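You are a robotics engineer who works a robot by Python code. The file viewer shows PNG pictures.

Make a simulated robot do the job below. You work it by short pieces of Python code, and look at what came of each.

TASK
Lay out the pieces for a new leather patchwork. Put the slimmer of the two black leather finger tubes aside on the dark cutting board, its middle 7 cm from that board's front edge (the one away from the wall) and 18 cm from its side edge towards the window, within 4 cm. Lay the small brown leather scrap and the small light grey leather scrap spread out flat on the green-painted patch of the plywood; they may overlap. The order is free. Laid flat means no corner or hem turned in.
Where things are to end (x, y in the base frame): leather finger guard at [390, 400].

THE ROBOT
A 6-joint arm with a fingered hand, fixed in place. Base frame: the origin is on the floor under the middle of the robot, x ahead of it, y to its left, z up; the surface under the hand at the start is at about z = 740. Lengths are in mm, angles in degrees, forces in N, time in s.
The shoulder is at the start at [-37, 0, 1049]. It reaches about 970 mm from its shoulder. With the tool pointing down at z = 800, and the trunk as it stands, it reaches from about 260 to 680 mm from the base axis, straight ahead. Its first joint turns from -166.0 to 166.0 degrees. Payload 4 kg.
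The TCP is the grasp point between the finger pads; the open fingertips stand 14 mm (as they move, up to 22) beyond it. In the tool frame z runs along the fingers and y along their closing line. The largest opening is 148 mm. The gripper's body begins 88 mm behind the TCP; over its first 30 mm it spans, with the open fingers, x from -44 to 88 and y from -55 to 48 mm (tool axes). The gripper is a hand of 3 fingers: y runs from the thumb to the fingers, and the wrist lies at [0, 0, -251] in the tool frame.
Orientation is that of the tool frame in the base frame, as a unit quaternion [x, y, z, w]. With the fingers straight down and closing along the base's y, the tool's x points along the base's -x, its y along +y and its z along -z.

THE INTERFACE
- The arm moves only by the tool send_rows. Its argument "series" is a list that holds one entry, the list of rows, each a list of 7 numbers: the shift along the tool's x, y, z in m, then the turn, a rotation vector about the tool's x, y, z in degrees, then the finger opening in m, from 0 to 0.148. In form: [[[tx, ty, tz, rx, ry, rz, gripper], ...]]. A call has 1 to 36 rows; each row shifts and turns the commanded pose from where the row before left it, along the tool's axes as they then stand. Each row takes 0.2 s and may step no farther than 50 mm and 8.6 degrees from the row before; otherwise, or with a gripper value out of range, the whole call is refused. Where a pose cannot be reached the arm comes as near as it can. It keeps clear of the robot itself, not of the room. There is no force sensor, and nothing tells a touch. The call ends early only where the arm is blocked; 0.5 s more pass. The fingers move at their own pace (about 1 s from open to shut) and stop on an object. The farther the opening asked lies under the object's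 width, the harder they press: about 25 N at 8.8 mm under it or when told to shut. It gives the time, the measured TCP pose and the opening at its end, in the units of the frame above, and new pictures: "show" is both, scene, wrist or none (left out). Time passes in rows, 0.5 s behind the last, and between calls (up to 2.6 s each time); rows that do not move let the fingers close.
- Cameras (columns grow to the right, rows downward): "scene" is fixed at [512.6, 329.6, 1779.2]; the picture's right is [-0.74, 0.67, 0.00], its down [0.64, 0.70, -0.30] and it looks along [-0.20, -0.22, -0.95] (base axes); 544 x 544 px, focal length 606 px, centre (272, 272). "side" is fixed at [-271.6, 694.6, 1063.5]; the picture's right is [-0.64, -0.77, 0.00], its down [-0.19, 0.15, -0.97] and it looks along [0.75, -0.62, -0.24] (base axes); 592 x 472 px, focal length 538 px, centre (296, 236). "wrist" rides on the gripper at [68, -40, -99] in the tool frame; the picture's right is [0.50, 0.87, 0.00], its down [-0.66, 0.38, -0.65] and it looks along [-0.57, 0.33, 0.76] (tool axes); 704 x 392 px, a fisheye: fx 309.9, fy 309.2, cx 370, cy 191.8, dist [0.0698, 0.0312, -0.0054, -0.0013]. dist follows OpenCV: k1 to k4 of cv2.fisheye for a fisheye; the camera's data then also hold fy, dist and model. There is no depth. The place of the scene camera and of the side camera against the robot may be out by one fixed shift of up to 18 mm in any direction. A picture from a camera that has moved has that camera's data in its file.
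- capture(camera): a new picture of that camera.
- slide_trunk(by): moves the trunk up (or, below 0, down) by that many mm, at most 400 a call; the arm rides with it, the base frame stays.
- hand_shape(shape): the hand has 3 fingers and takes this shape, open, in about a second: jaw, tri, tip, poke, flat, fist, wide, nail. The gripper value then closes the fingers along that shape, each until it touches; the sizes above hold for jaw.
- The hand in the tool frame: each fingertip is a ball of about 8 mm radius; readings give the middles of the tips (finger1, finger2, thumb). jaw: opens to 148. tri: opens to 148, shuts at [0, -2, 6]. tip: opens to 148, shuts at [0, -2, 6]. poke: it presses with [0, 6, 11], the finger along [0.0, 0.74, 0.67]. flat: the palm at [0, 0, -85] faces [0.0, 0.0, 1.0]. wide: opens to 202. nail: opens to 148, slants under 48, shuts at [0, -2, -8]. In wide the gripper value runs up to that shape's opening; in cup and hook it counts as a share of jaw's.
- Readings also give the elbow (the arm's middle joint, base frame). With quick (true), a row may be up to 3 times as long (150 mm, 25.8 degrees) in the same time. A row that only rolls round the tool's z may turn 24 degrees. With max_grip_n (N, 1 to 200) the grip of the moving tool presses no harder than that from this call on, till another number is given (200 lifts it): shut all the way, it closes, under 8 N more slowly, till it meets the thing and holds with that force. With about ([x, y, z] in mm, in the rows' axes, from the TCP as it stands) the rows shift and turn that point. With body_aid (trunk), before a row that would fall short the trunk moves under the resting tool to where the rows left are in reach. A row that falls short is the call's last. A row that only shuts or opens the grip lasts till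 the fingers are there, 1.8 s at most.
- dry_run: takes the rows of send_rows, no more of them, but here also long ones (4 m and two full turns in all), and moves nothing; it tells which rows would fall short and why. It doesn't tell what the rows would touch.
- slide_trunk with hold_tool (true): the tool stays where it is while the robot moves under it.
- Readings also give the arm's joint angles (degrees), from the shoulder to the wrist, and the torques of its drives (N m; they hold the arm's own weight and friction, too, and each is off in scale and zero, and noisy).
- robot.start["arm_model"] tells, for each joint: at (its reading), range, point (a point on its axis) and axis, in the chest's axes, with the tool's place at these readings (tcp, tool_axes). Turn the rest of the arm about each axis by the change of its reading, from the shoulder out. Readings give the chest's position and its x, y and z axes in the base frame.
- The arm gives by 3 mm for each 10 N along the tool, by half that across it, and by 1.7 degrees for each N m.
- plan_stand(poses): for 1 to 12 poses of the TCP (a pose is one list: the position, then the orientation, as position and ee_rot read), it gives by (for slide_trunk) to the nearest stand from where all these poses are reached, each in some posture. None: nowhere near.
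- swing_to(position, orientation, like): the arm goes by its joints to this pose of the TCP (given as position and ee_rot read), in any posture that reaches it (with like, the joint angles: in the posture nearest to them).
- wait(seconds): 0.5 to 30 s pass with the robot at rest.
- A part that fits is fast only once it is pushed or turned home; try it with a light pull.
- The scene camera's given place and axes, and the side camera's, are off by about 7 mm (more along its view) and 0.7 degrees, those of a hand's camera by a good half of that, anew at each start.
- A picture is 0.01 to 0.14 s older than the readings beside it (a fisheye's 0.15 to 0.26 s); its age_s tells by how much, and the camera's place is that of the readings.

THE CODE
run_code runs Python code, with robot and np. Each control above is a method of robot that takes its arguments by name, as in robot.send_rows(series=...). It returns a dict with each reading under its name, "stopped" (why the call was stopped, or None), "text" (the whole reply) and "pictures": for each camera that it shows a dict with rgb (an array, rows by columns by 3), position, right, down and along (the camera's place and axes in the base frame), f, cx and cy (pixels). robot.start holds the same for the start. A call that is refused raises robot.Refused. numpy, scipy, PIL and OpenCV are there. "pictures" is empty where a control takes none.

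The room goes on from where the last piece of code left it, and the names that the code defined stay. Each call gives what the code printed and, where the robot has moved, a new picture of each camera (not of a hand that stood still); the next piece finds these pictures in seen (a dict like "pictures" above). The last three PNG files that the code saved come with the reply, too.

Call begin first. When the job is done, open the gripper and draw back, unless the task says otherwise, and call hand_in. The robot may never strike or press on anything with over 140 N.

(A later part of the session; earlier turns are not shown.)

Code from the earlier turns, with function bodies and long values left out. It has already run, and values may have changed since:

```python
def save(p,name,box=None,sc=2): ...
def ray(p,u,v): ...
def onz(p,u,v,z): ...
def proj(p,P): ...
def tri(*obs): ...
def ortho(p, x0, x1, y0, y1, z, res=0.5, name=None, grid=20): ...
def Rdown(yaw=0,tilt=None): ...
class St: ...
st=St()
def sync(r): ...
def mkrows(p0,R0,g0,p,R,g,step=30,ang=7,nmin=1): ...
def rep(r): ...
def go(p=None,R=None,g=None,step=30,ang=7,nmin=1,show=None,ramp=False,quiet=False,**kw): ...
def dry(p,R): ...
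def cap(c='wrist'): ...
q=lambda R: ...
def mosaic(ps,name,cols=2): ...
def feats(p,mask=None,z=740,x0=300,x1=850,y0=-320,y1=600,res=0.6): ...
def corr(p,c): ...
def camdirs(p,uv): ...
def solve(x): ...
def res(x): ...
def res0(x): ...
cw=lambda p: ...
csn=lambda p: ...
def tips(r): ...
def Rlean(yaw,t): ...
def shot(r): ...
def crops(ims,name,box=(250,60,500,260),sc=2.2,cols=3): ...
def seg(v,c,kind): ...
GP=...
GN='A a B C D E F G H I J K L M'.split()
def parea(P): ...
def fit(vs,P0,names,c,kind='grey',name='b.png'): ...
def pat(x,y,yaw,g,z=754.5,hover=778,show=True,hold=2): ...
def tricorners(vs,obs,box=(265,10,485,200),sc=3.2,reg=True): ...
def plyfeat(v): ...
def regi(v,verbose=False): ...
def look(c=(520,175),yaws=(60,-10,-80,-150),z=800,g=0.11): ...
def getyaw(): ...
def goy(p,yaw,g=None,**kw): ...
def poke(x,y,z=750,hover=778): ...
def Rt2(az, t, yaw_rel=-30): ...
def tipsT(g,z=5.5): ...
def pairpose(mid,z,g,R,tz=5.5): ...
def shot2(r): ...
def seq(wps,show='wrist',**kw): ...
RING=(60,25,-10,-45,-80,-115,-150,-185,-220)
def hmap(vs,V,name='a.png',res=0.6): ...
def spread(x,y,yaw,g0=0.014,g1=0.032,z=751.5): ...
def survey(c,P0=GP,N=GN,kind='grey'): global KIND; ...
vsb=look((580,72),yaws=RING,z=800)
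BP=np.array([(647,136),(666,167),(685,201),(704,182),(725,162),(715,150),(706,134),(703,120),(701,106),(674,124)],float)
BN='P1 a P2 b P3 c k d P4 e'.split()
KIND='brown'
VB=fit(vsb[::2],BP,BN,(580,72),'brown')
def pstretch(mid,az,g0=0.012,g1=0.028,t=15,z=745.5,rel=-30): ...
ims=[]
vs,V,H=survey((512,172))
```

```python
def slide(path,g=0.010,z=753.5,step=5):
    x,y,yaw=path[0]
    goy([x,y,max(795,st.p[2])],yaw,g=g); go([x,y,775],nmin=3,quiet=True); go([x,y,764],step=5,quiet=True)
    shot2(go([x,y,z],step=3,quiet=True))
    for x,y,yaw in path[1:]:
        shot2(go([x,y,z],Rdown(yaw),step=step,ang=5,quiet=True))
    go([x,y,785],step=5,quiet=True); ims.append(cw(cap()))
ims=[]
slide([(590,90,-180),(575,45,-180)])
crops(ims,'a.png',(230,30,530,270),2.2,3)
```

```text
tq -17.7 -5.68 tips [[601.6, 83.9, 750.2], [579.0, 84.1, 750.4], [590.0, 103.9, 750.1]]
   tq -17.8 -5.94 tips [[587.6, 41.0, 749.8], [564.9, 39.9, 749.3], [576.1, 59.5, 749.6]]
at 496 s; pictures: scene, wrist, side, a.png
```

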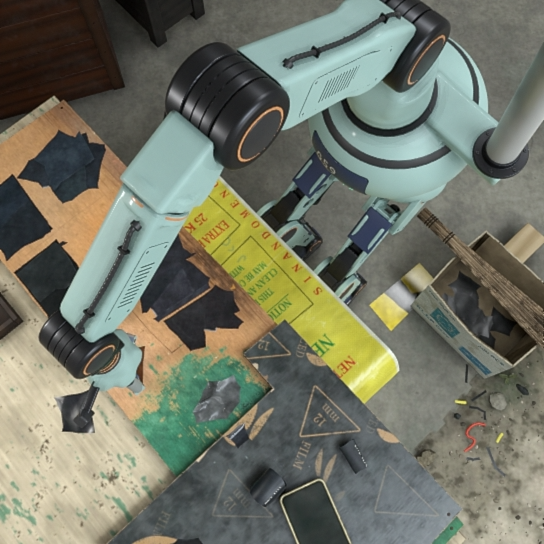

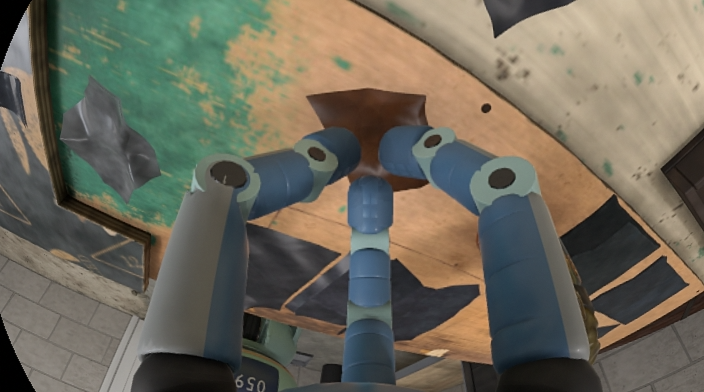

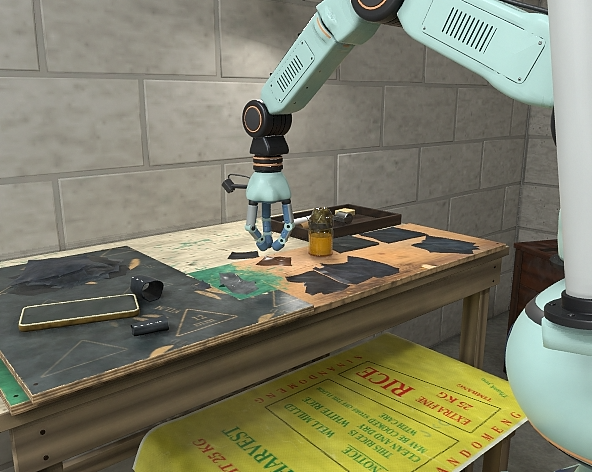

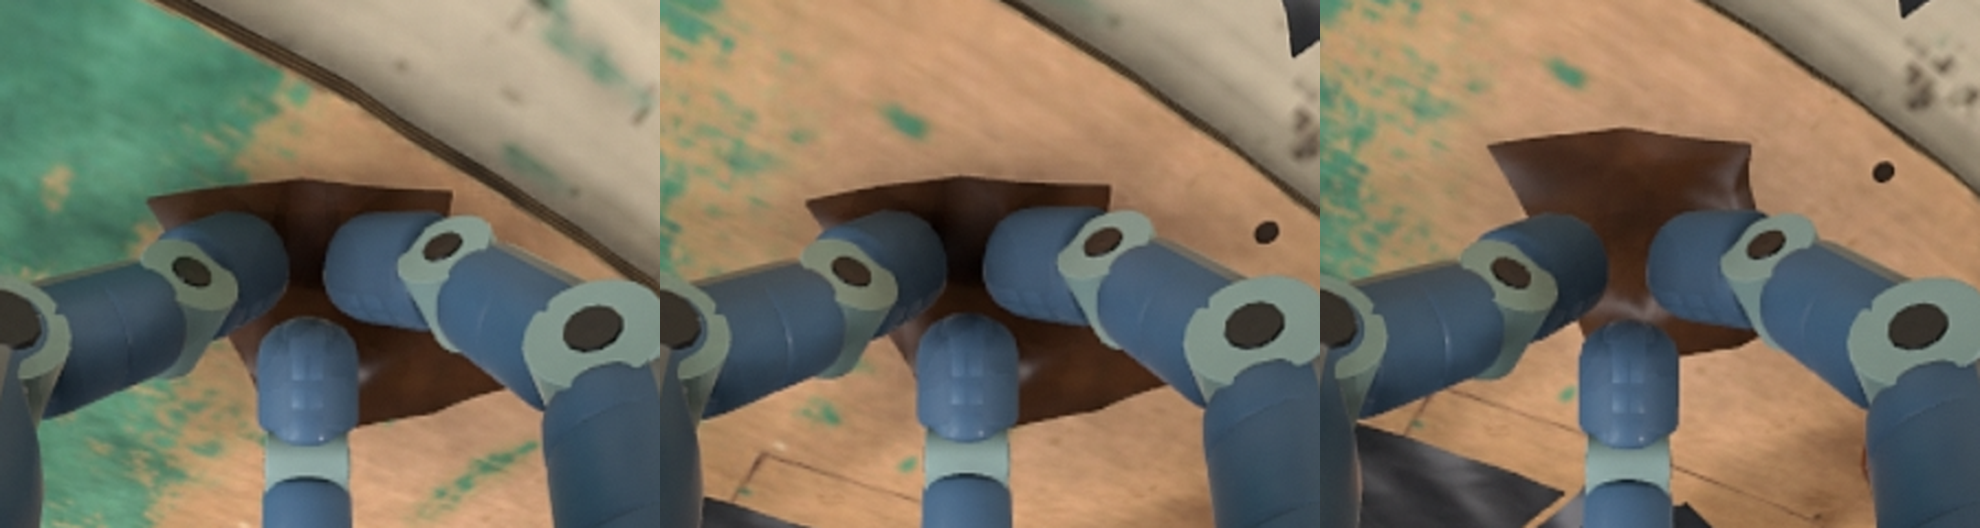

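```python
ims=[]
go([560,70,810],quiet=True)
slide([(491,187,-175),(525,160,-175),(560,160,-90),(585,160,-90)])
crops(ims,'c.png',(230,30,530,270),2.2,3)
vs,V,H=survey((590,165))
mosaic([ortho(vs[i],530,650,100,230,746,0.2,None,10) for i in (0,3,5,8)],'b.png',2)
```

```text
tq -16.22 -5.35 tips [[502.4, 180.8, 750.0], [483.0, 179.6, 750.4], [490.8, 199.6, 750.6]]
   tq -17.95 -6.28 tips [[533.6, 158.8, 748.8], [518.0, 156.7, 749.0], [525.4, 171.9, 748.6]]
   tq -19.05 -6.47 tips [[564.1, 166.6, 751.2], [564.8, 150.9, 751.4], [550.3, 159.7, 751.0]]
   tq -19.45 -7.23 tips [[589.3, 167.0, 749.4], [590.4, 150.0, 748.9], [574.1, 158.6, 749.4]]
A(597,211,h12.3) a(605,205,h9.7) B(613,202,h10.4) C(615,184,h8.2) D(624,164,h0.8) E(628,147,h6.1) F(610,135,h12.4) G(600,114,h8.1) H(579,122,h1.7) I(571,133,h2.3) J(563,140,h1.7) K(563,161,h13.5) L(564,175,h9.6) M(576,187,h2.0)
area ratio 0.795 rms 0.96
height pct 50/90/max [ 5.  9. 11.]
at 525 s; pictures: scene, wrist, side, c.png, a.png, b.png
```

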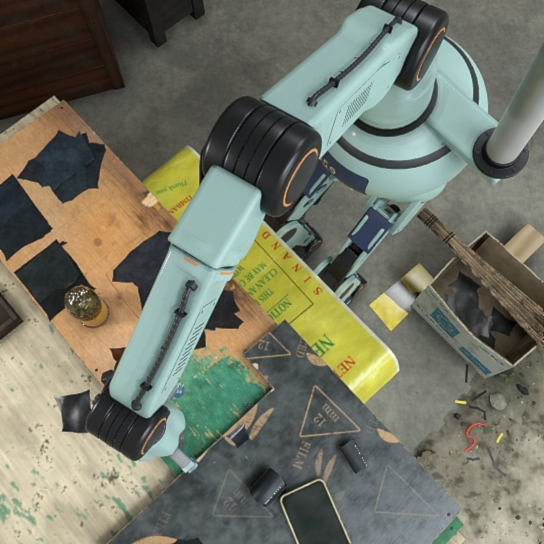

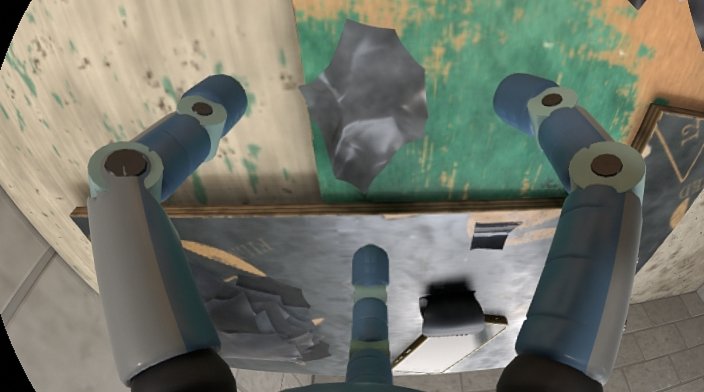

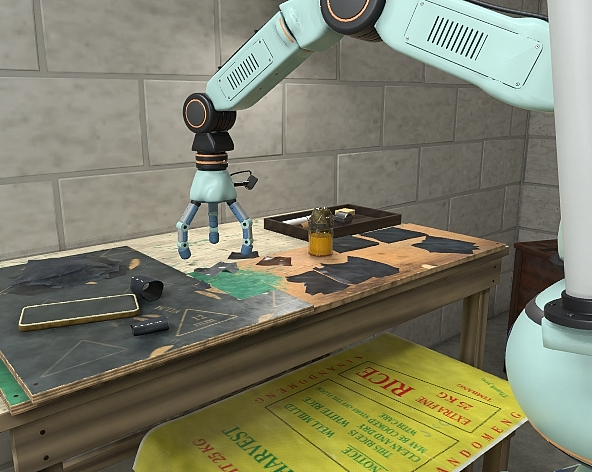

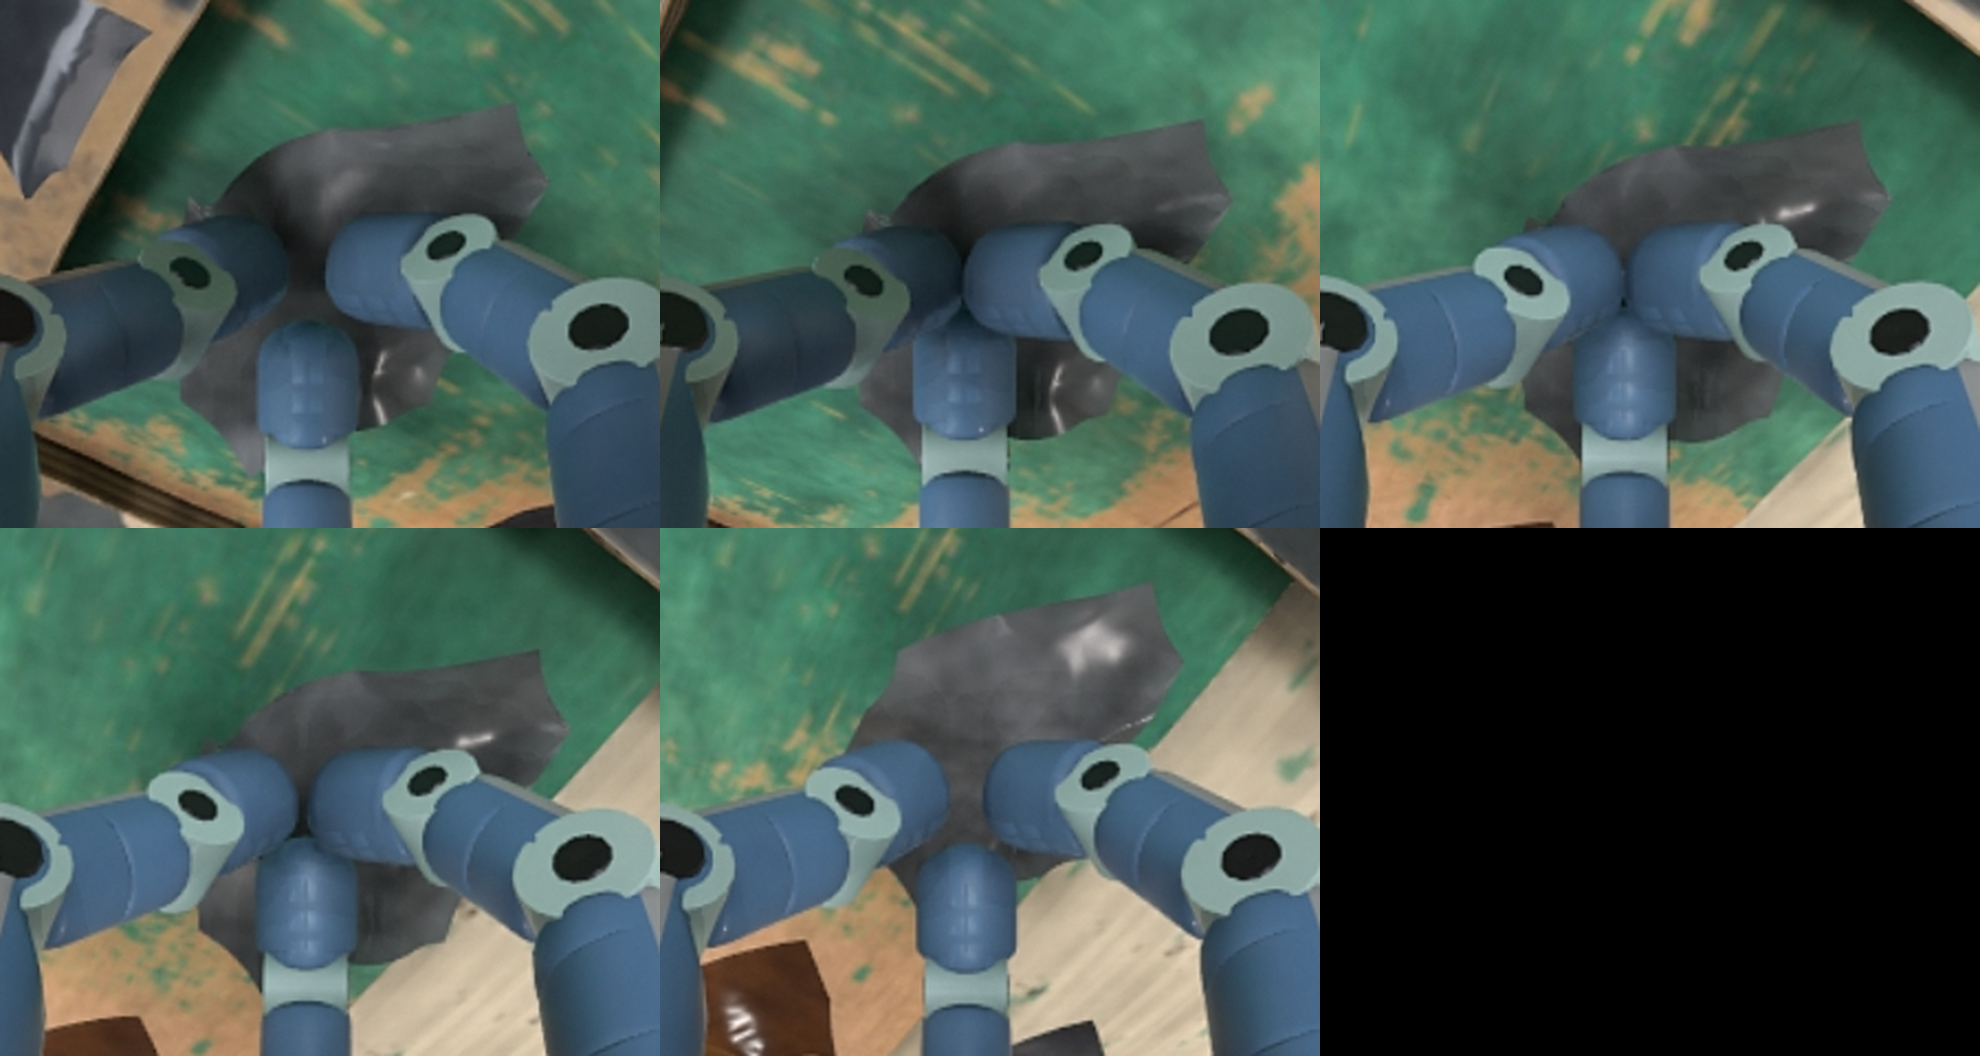

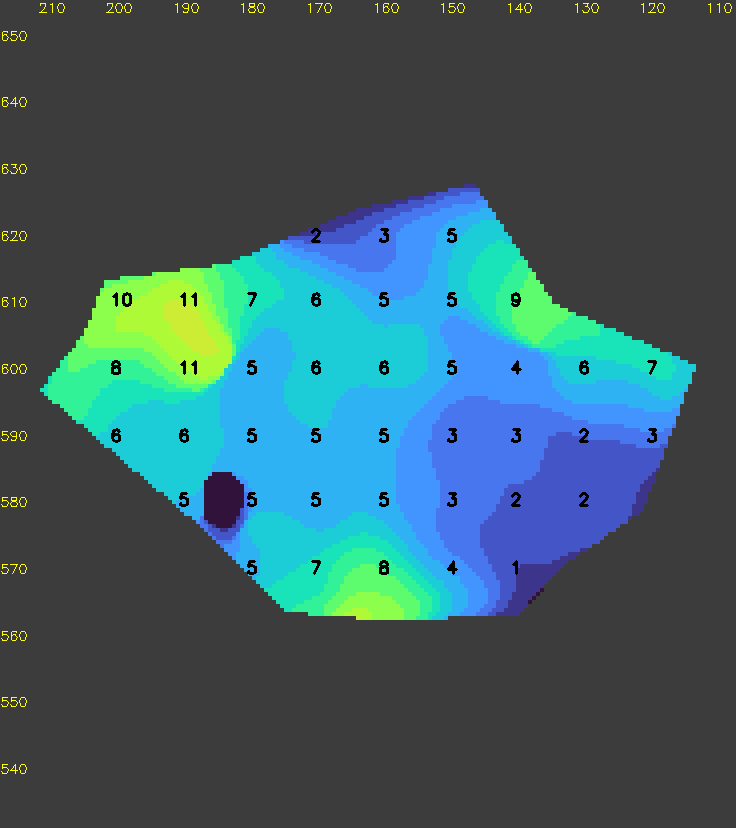

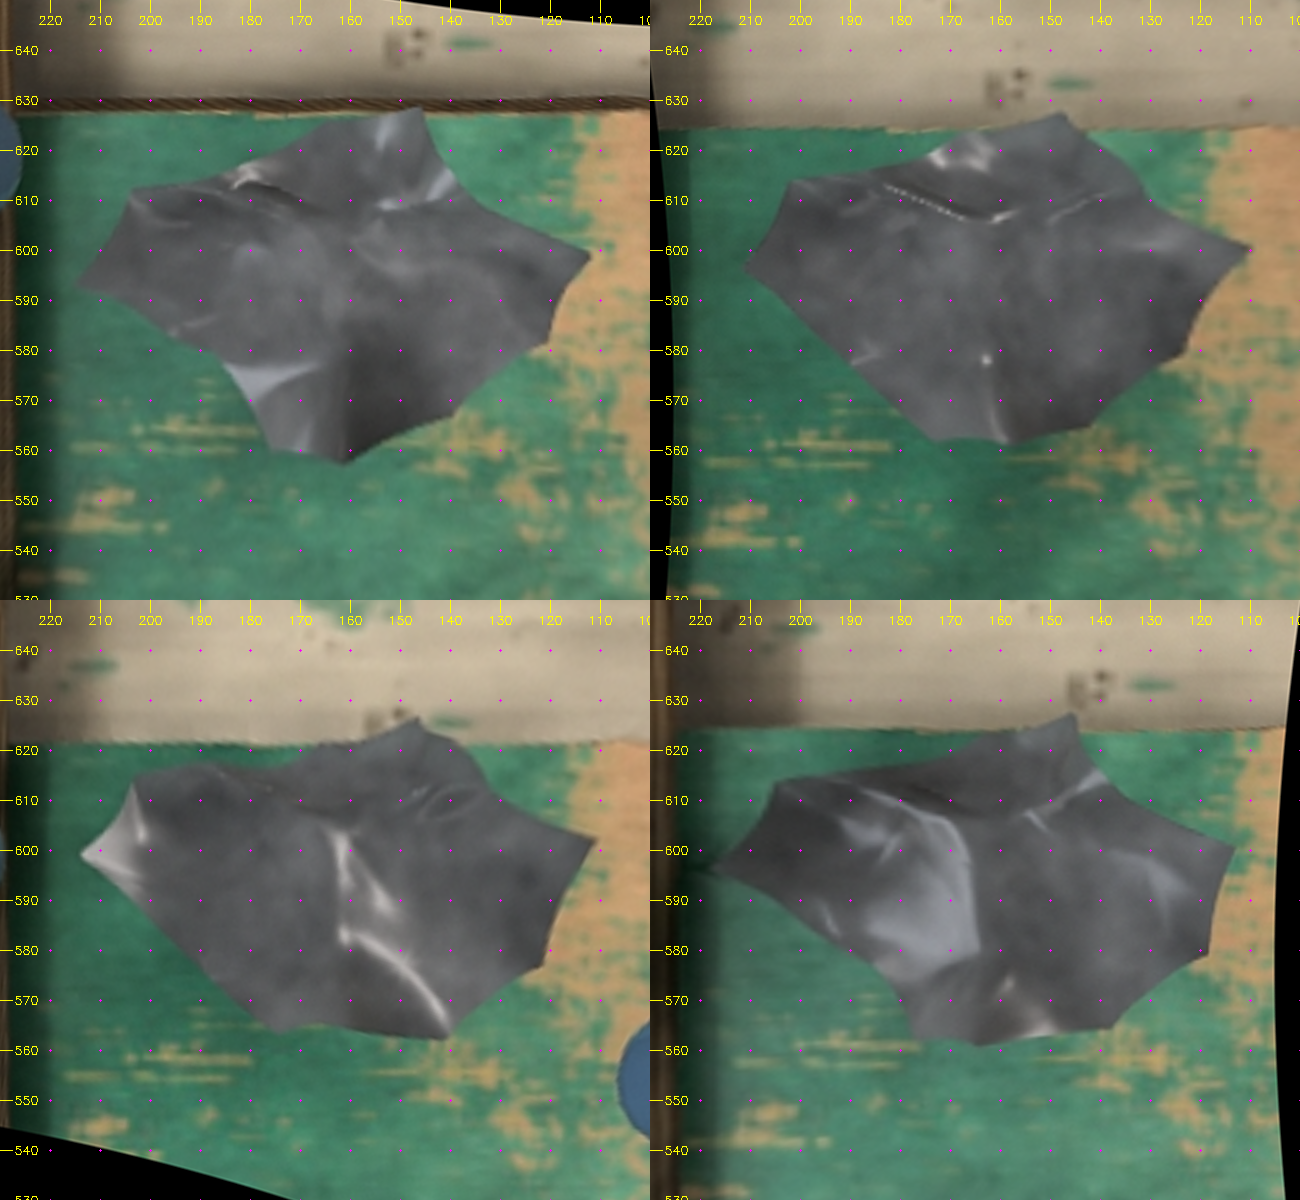

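```python
ims=[]
slide([(585,163,-90),(611,163,-90)],g=0.016)
go([615,163,812],quiet=True)
vs=look((620,163),yaws=(-180,-100,-20,50),z=800)
mosaic([ortho(v,560,680,100,230,745,0.2,None,10) for v in vs],'b.png',2)
crops(ims,'c.png',(230,30,530,270),2.2,3)
```

```text
tq -18.67 -6.04 tips [[592.6, 175.9, 748.6], [593.5, 148.0, 750.6], [568.6, 161.6, 749.7]]
   tq -21.29 -7.06 tips [[617.5, 172.7, 751.3], [617.8, 154.4, 750.5], [598.1, 163.5, 749.3]]
at 546 s; pictures: scene, wrist, side, b.png, c.png
```

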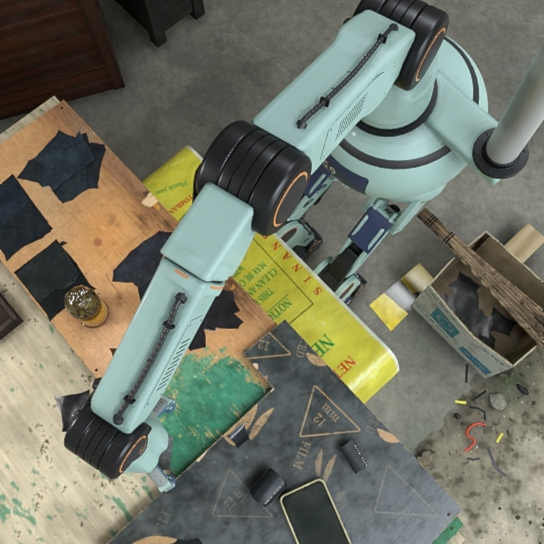

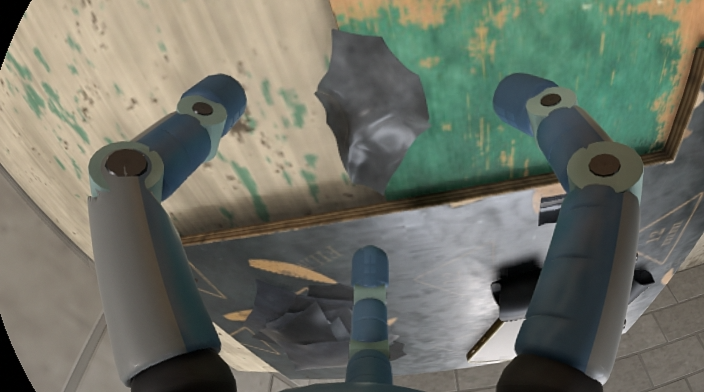

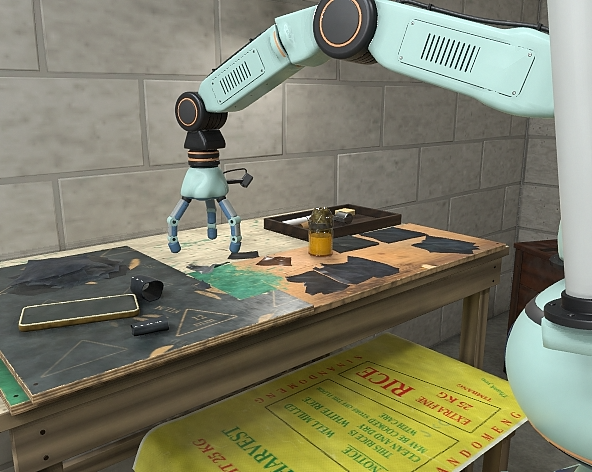

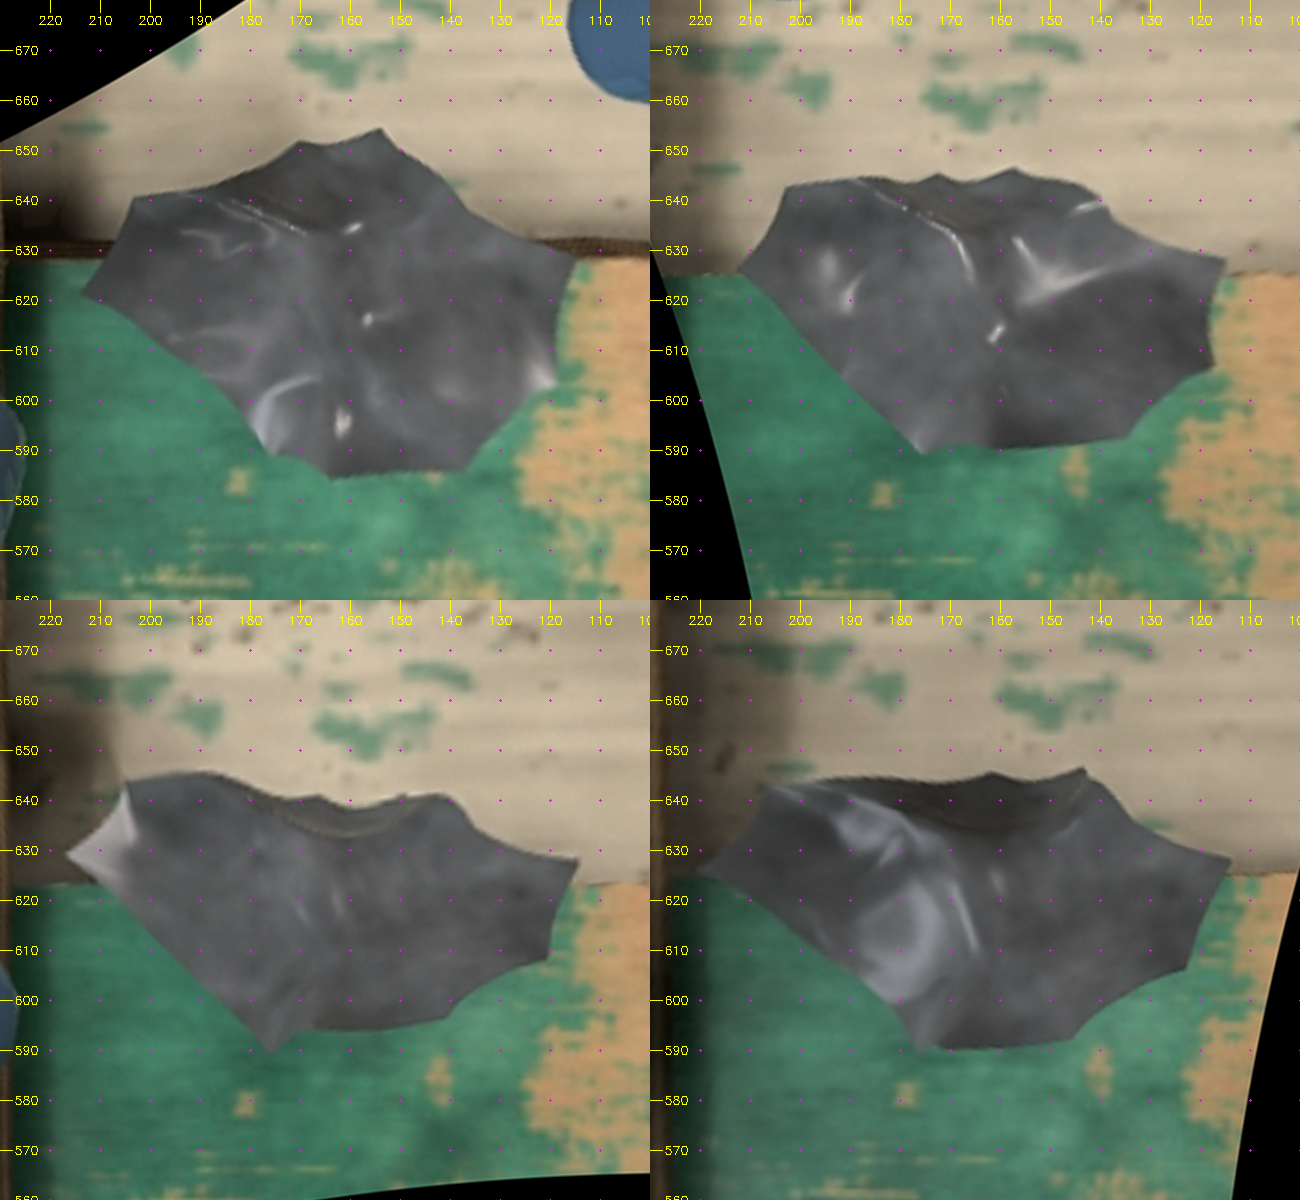

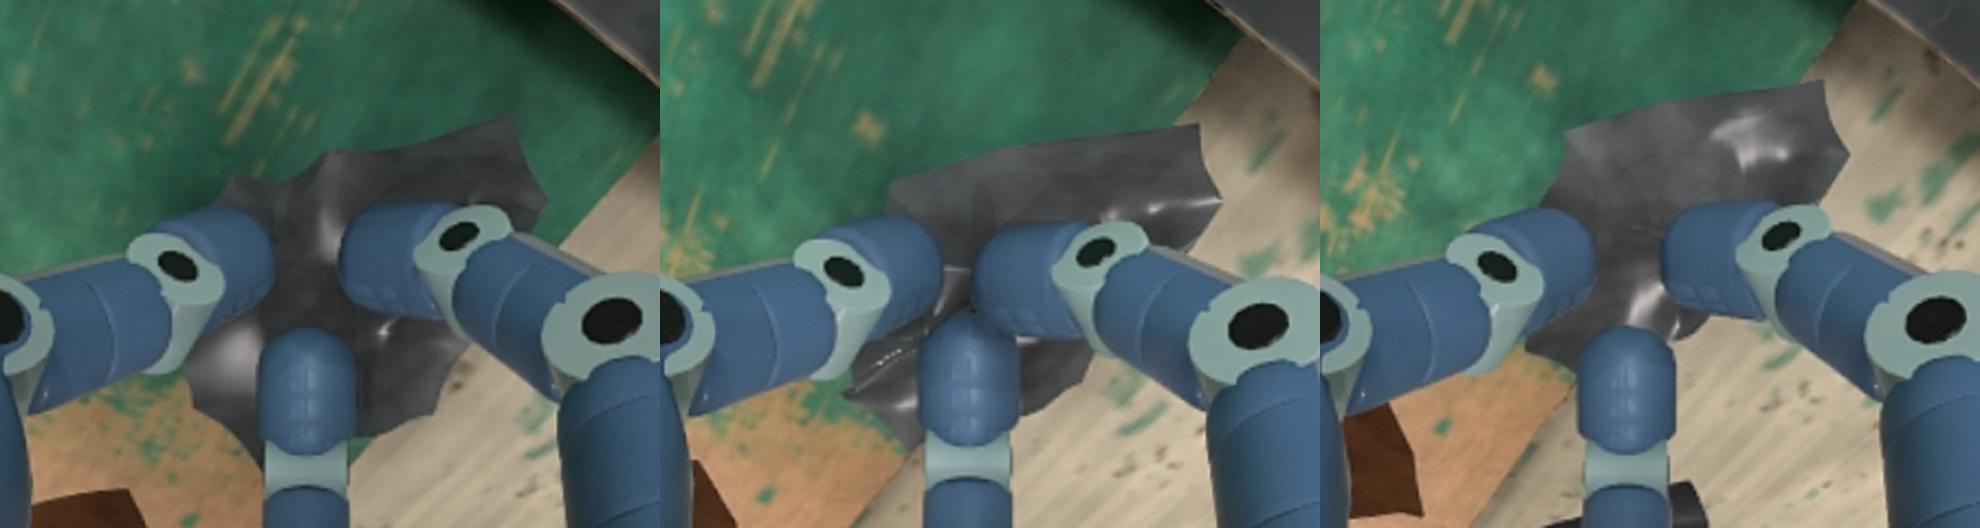

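```python
vs,V,H=survey((618,163))
crops([vs[i] for i in (0,1,3,8)],'c.png',(265,0,485,210),3,2)
```

```text
A(625,213,h13.7) a(634,206,h10.7) B(642,203,h10.2) C(643,187,h7.9) D(647,164,h-9.6) E(650,148,h-7.2) F(636,134,h2.8) G(627,115,h4.3) H(607,123,h11.4) I(600,135,h15.1) J(593,143,h15.9) K(592,168,h14.4) L(591,177,h4.4) M(608,193,h2.9)
area ratio 0.753 rms 1.15
height pct 50/90/max [ 5. 11. 14.]
at 558 s; pictures: scene, wrist, side, b.png, a.png, c.png
```

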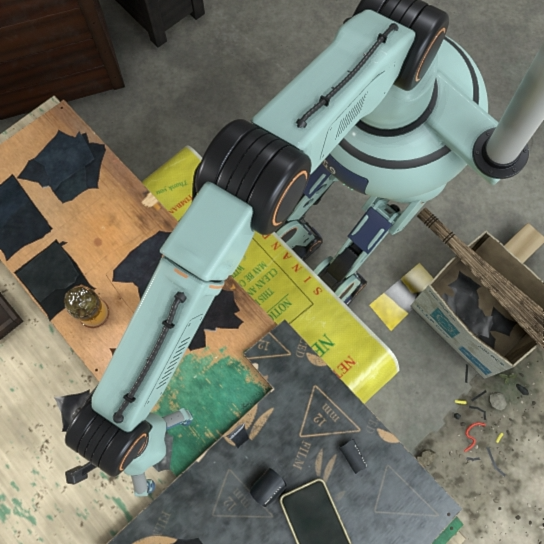

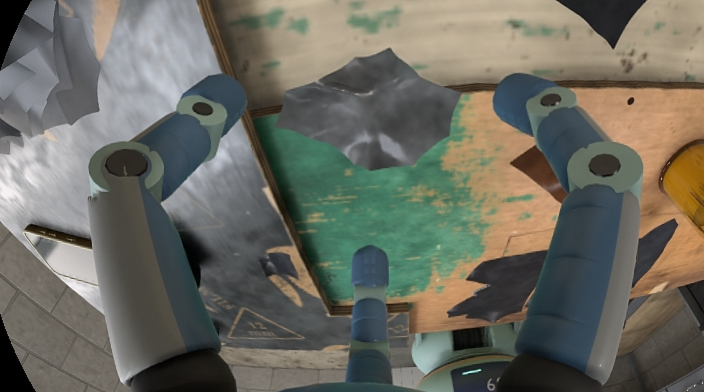

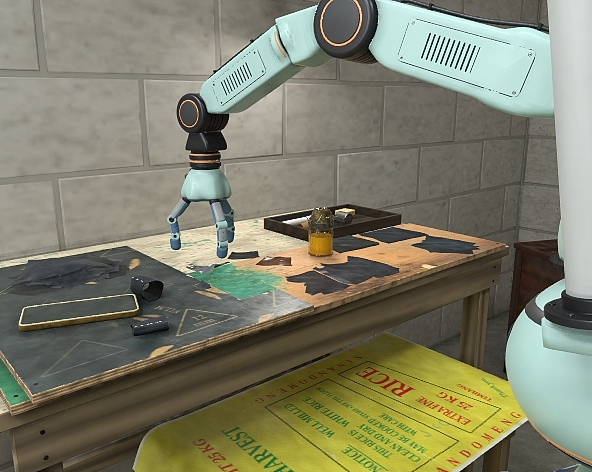

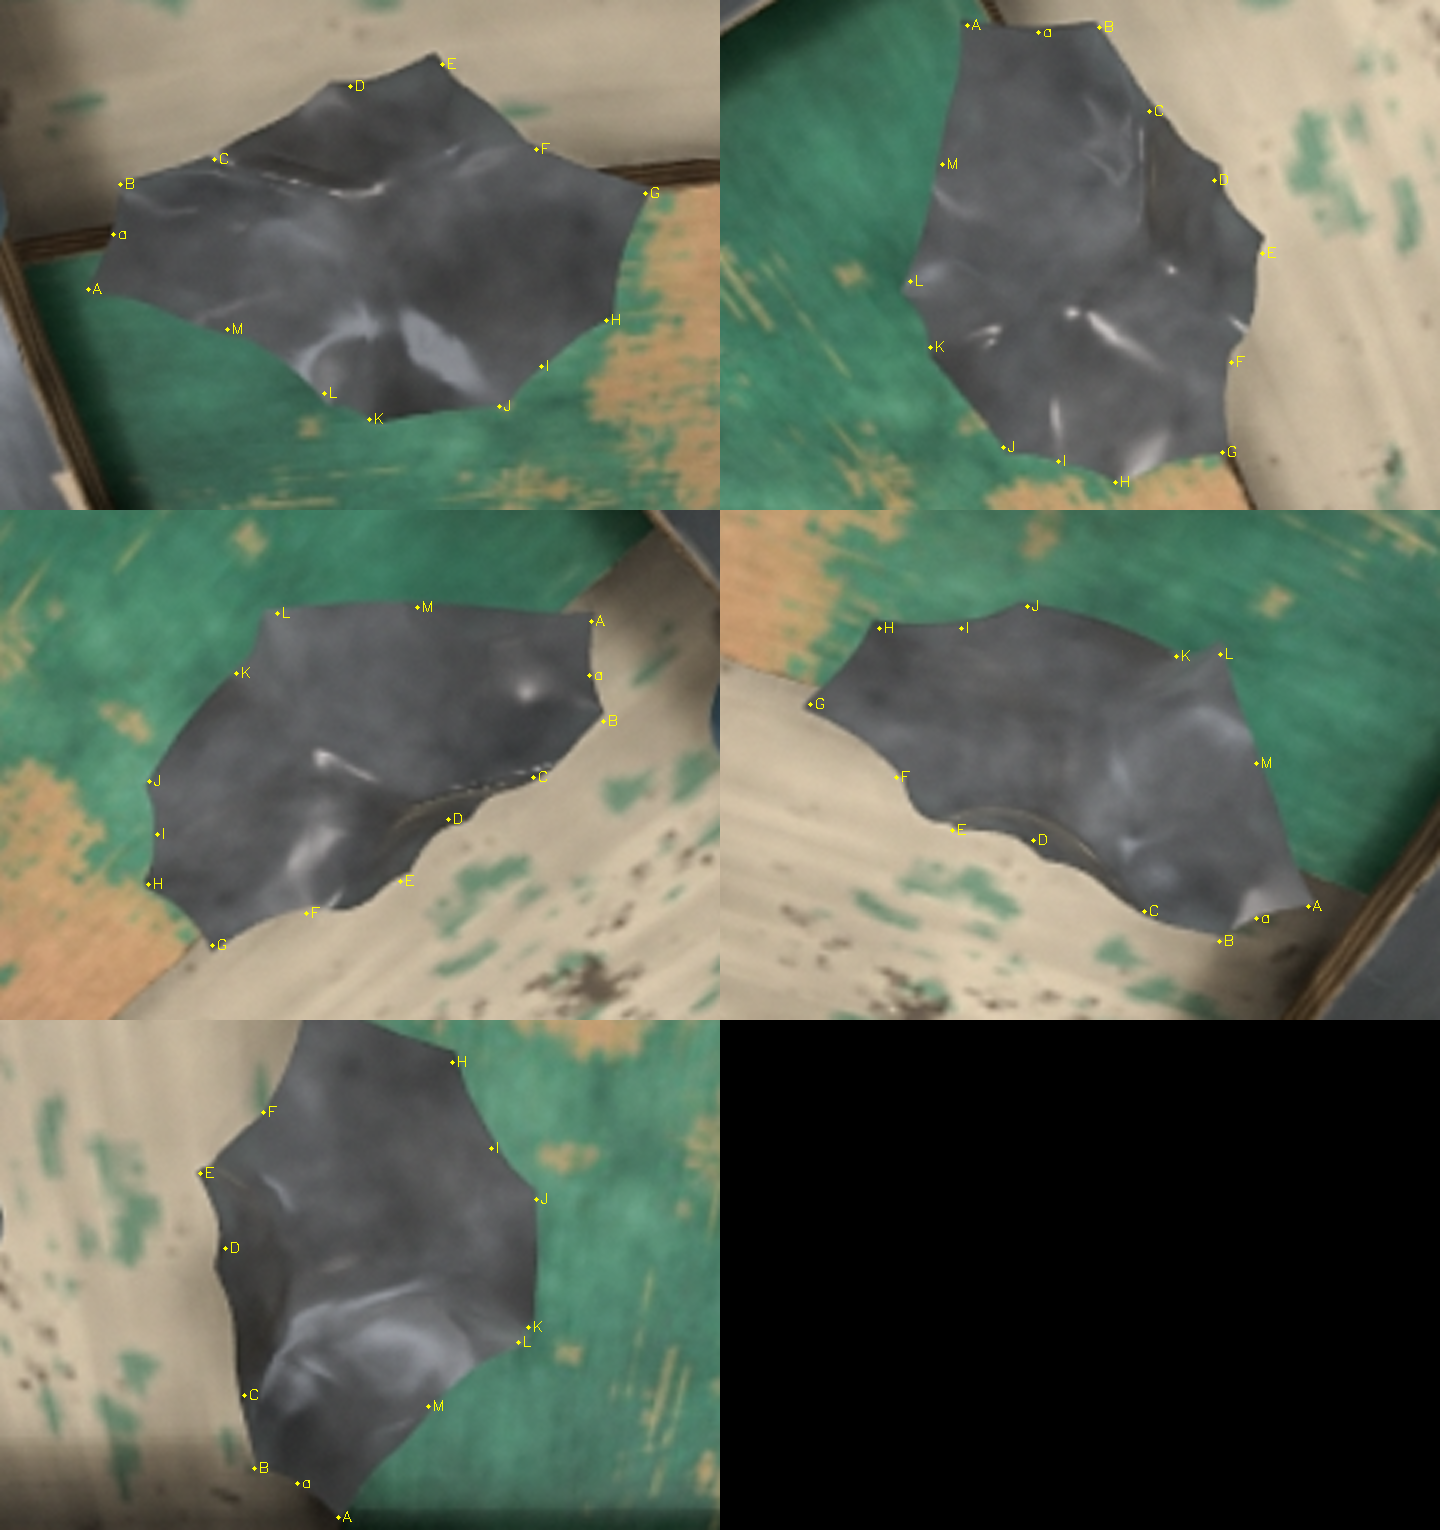

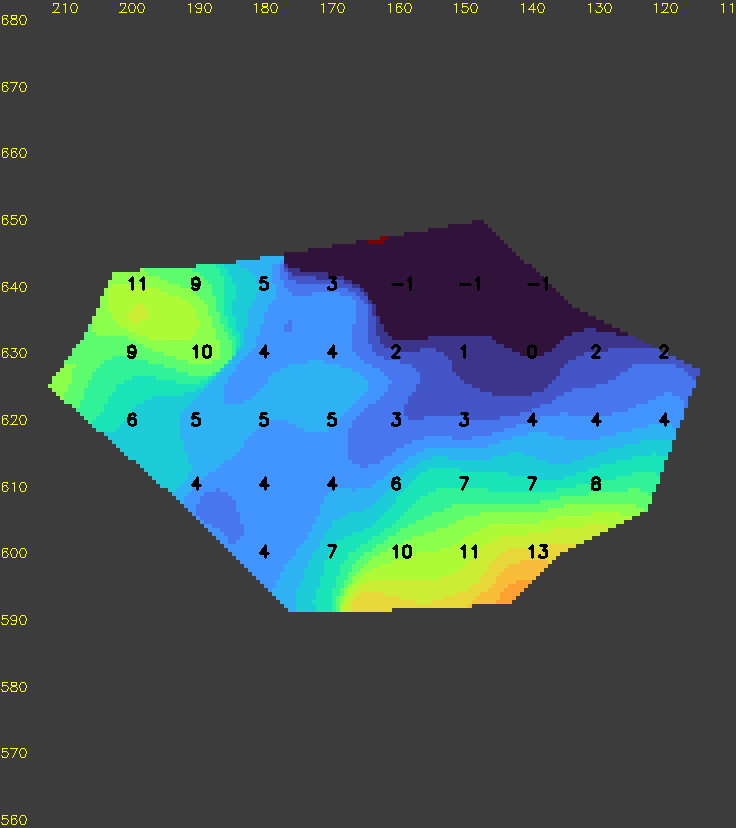

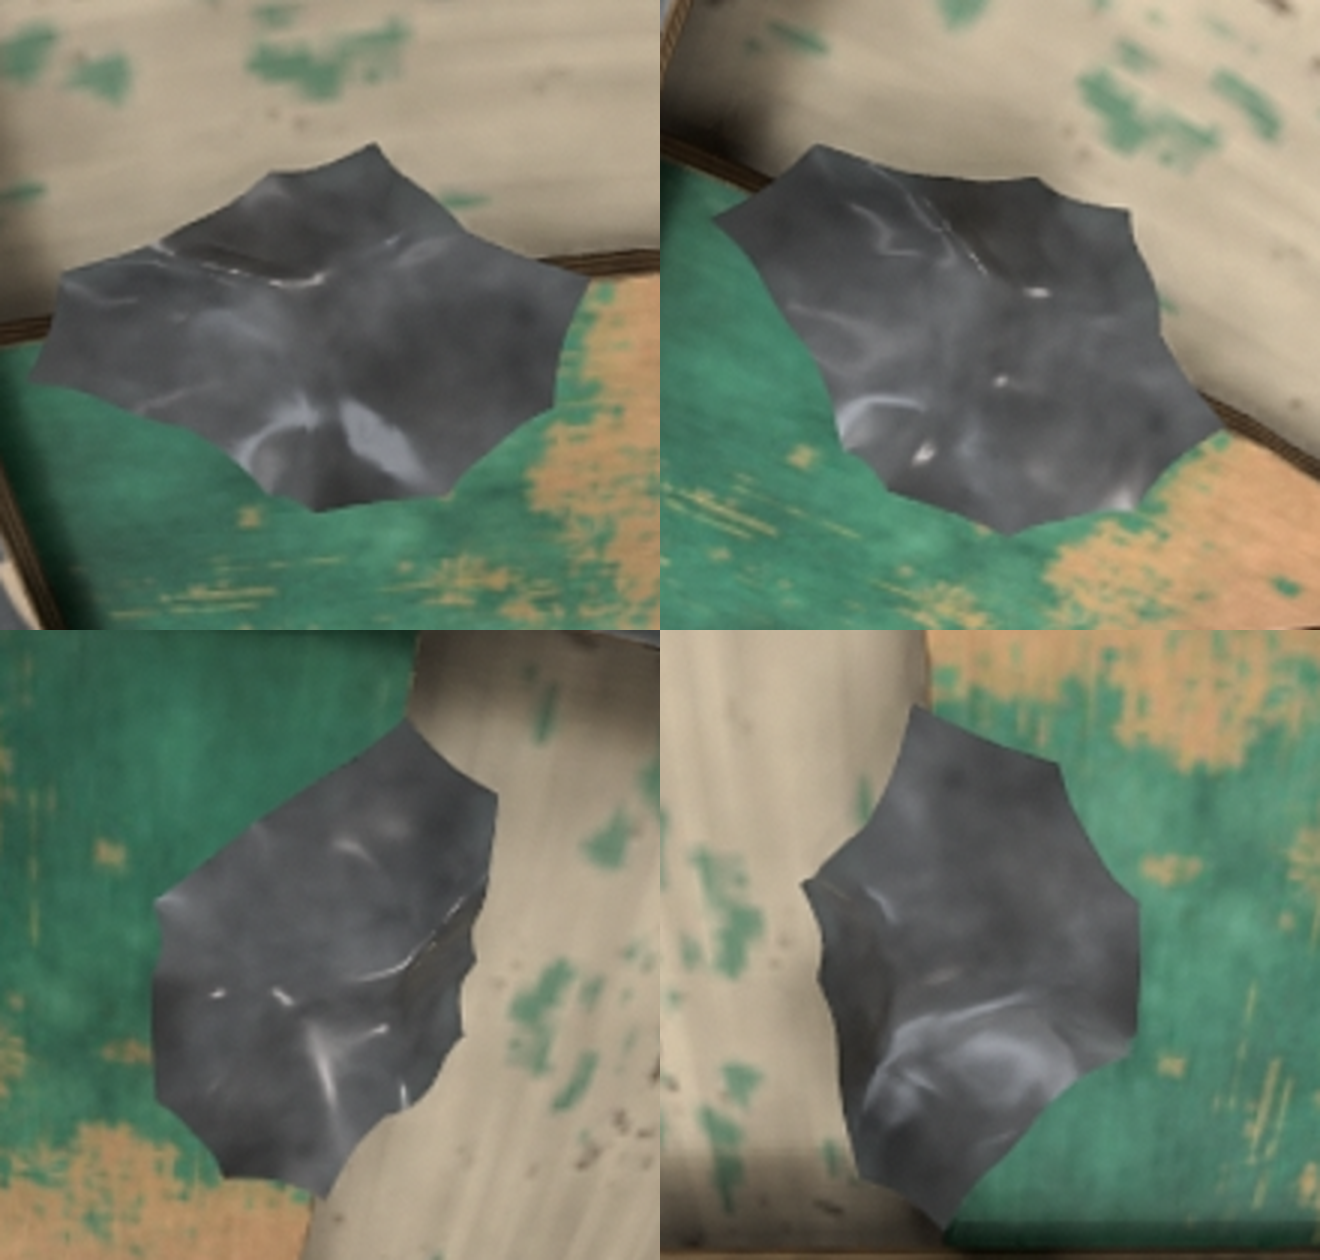

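```python
goy([630,165,805],-180)
r=robot.hand_shape(shape='poke'); st.g=0.148
ims=[]
go([638,168,775],step=10,quiet=True)
for z in (758,753,748,744,741):
    shot2(go([638,168,z],step=3,quiet=True))
crops(ims,'a.png',(230,30,530,300),2.1,3)
save(cap('side'),'b.png',(150,200,290,300),6)
```

```text
tq -24.42 -8.32 tips [[655.8, 157.3, 789.1], [624.4, 158.9, 789.3], [640.1, 167.9, 750.5]]
   tq -24.21 -8.39 tips [[653.9, 158.1, 783.4], [622.5, 159.7, 783.6], [638.2, 168.7, 744.8]]
   tq -24.01 -8.51 tips [[654.2, 159.0, 778.9], [622.8, 160.6, 779.1], [638.5, 169.6, 740.3]]
   tq -23.04 -7.87 tips [[655.6, 156.8, 777.0], [624.2, 158.4, 777.2], [640.5, 165.9, 738.7]]
   tq -20.92 -6.44 tips [[654.1, 156.4, 775.8], [622.7, 158.0, 775.9], [639.1, 165.5, 737.4]]
at 567 s; pictures: scene, wrist, side, a.png, b.png
```

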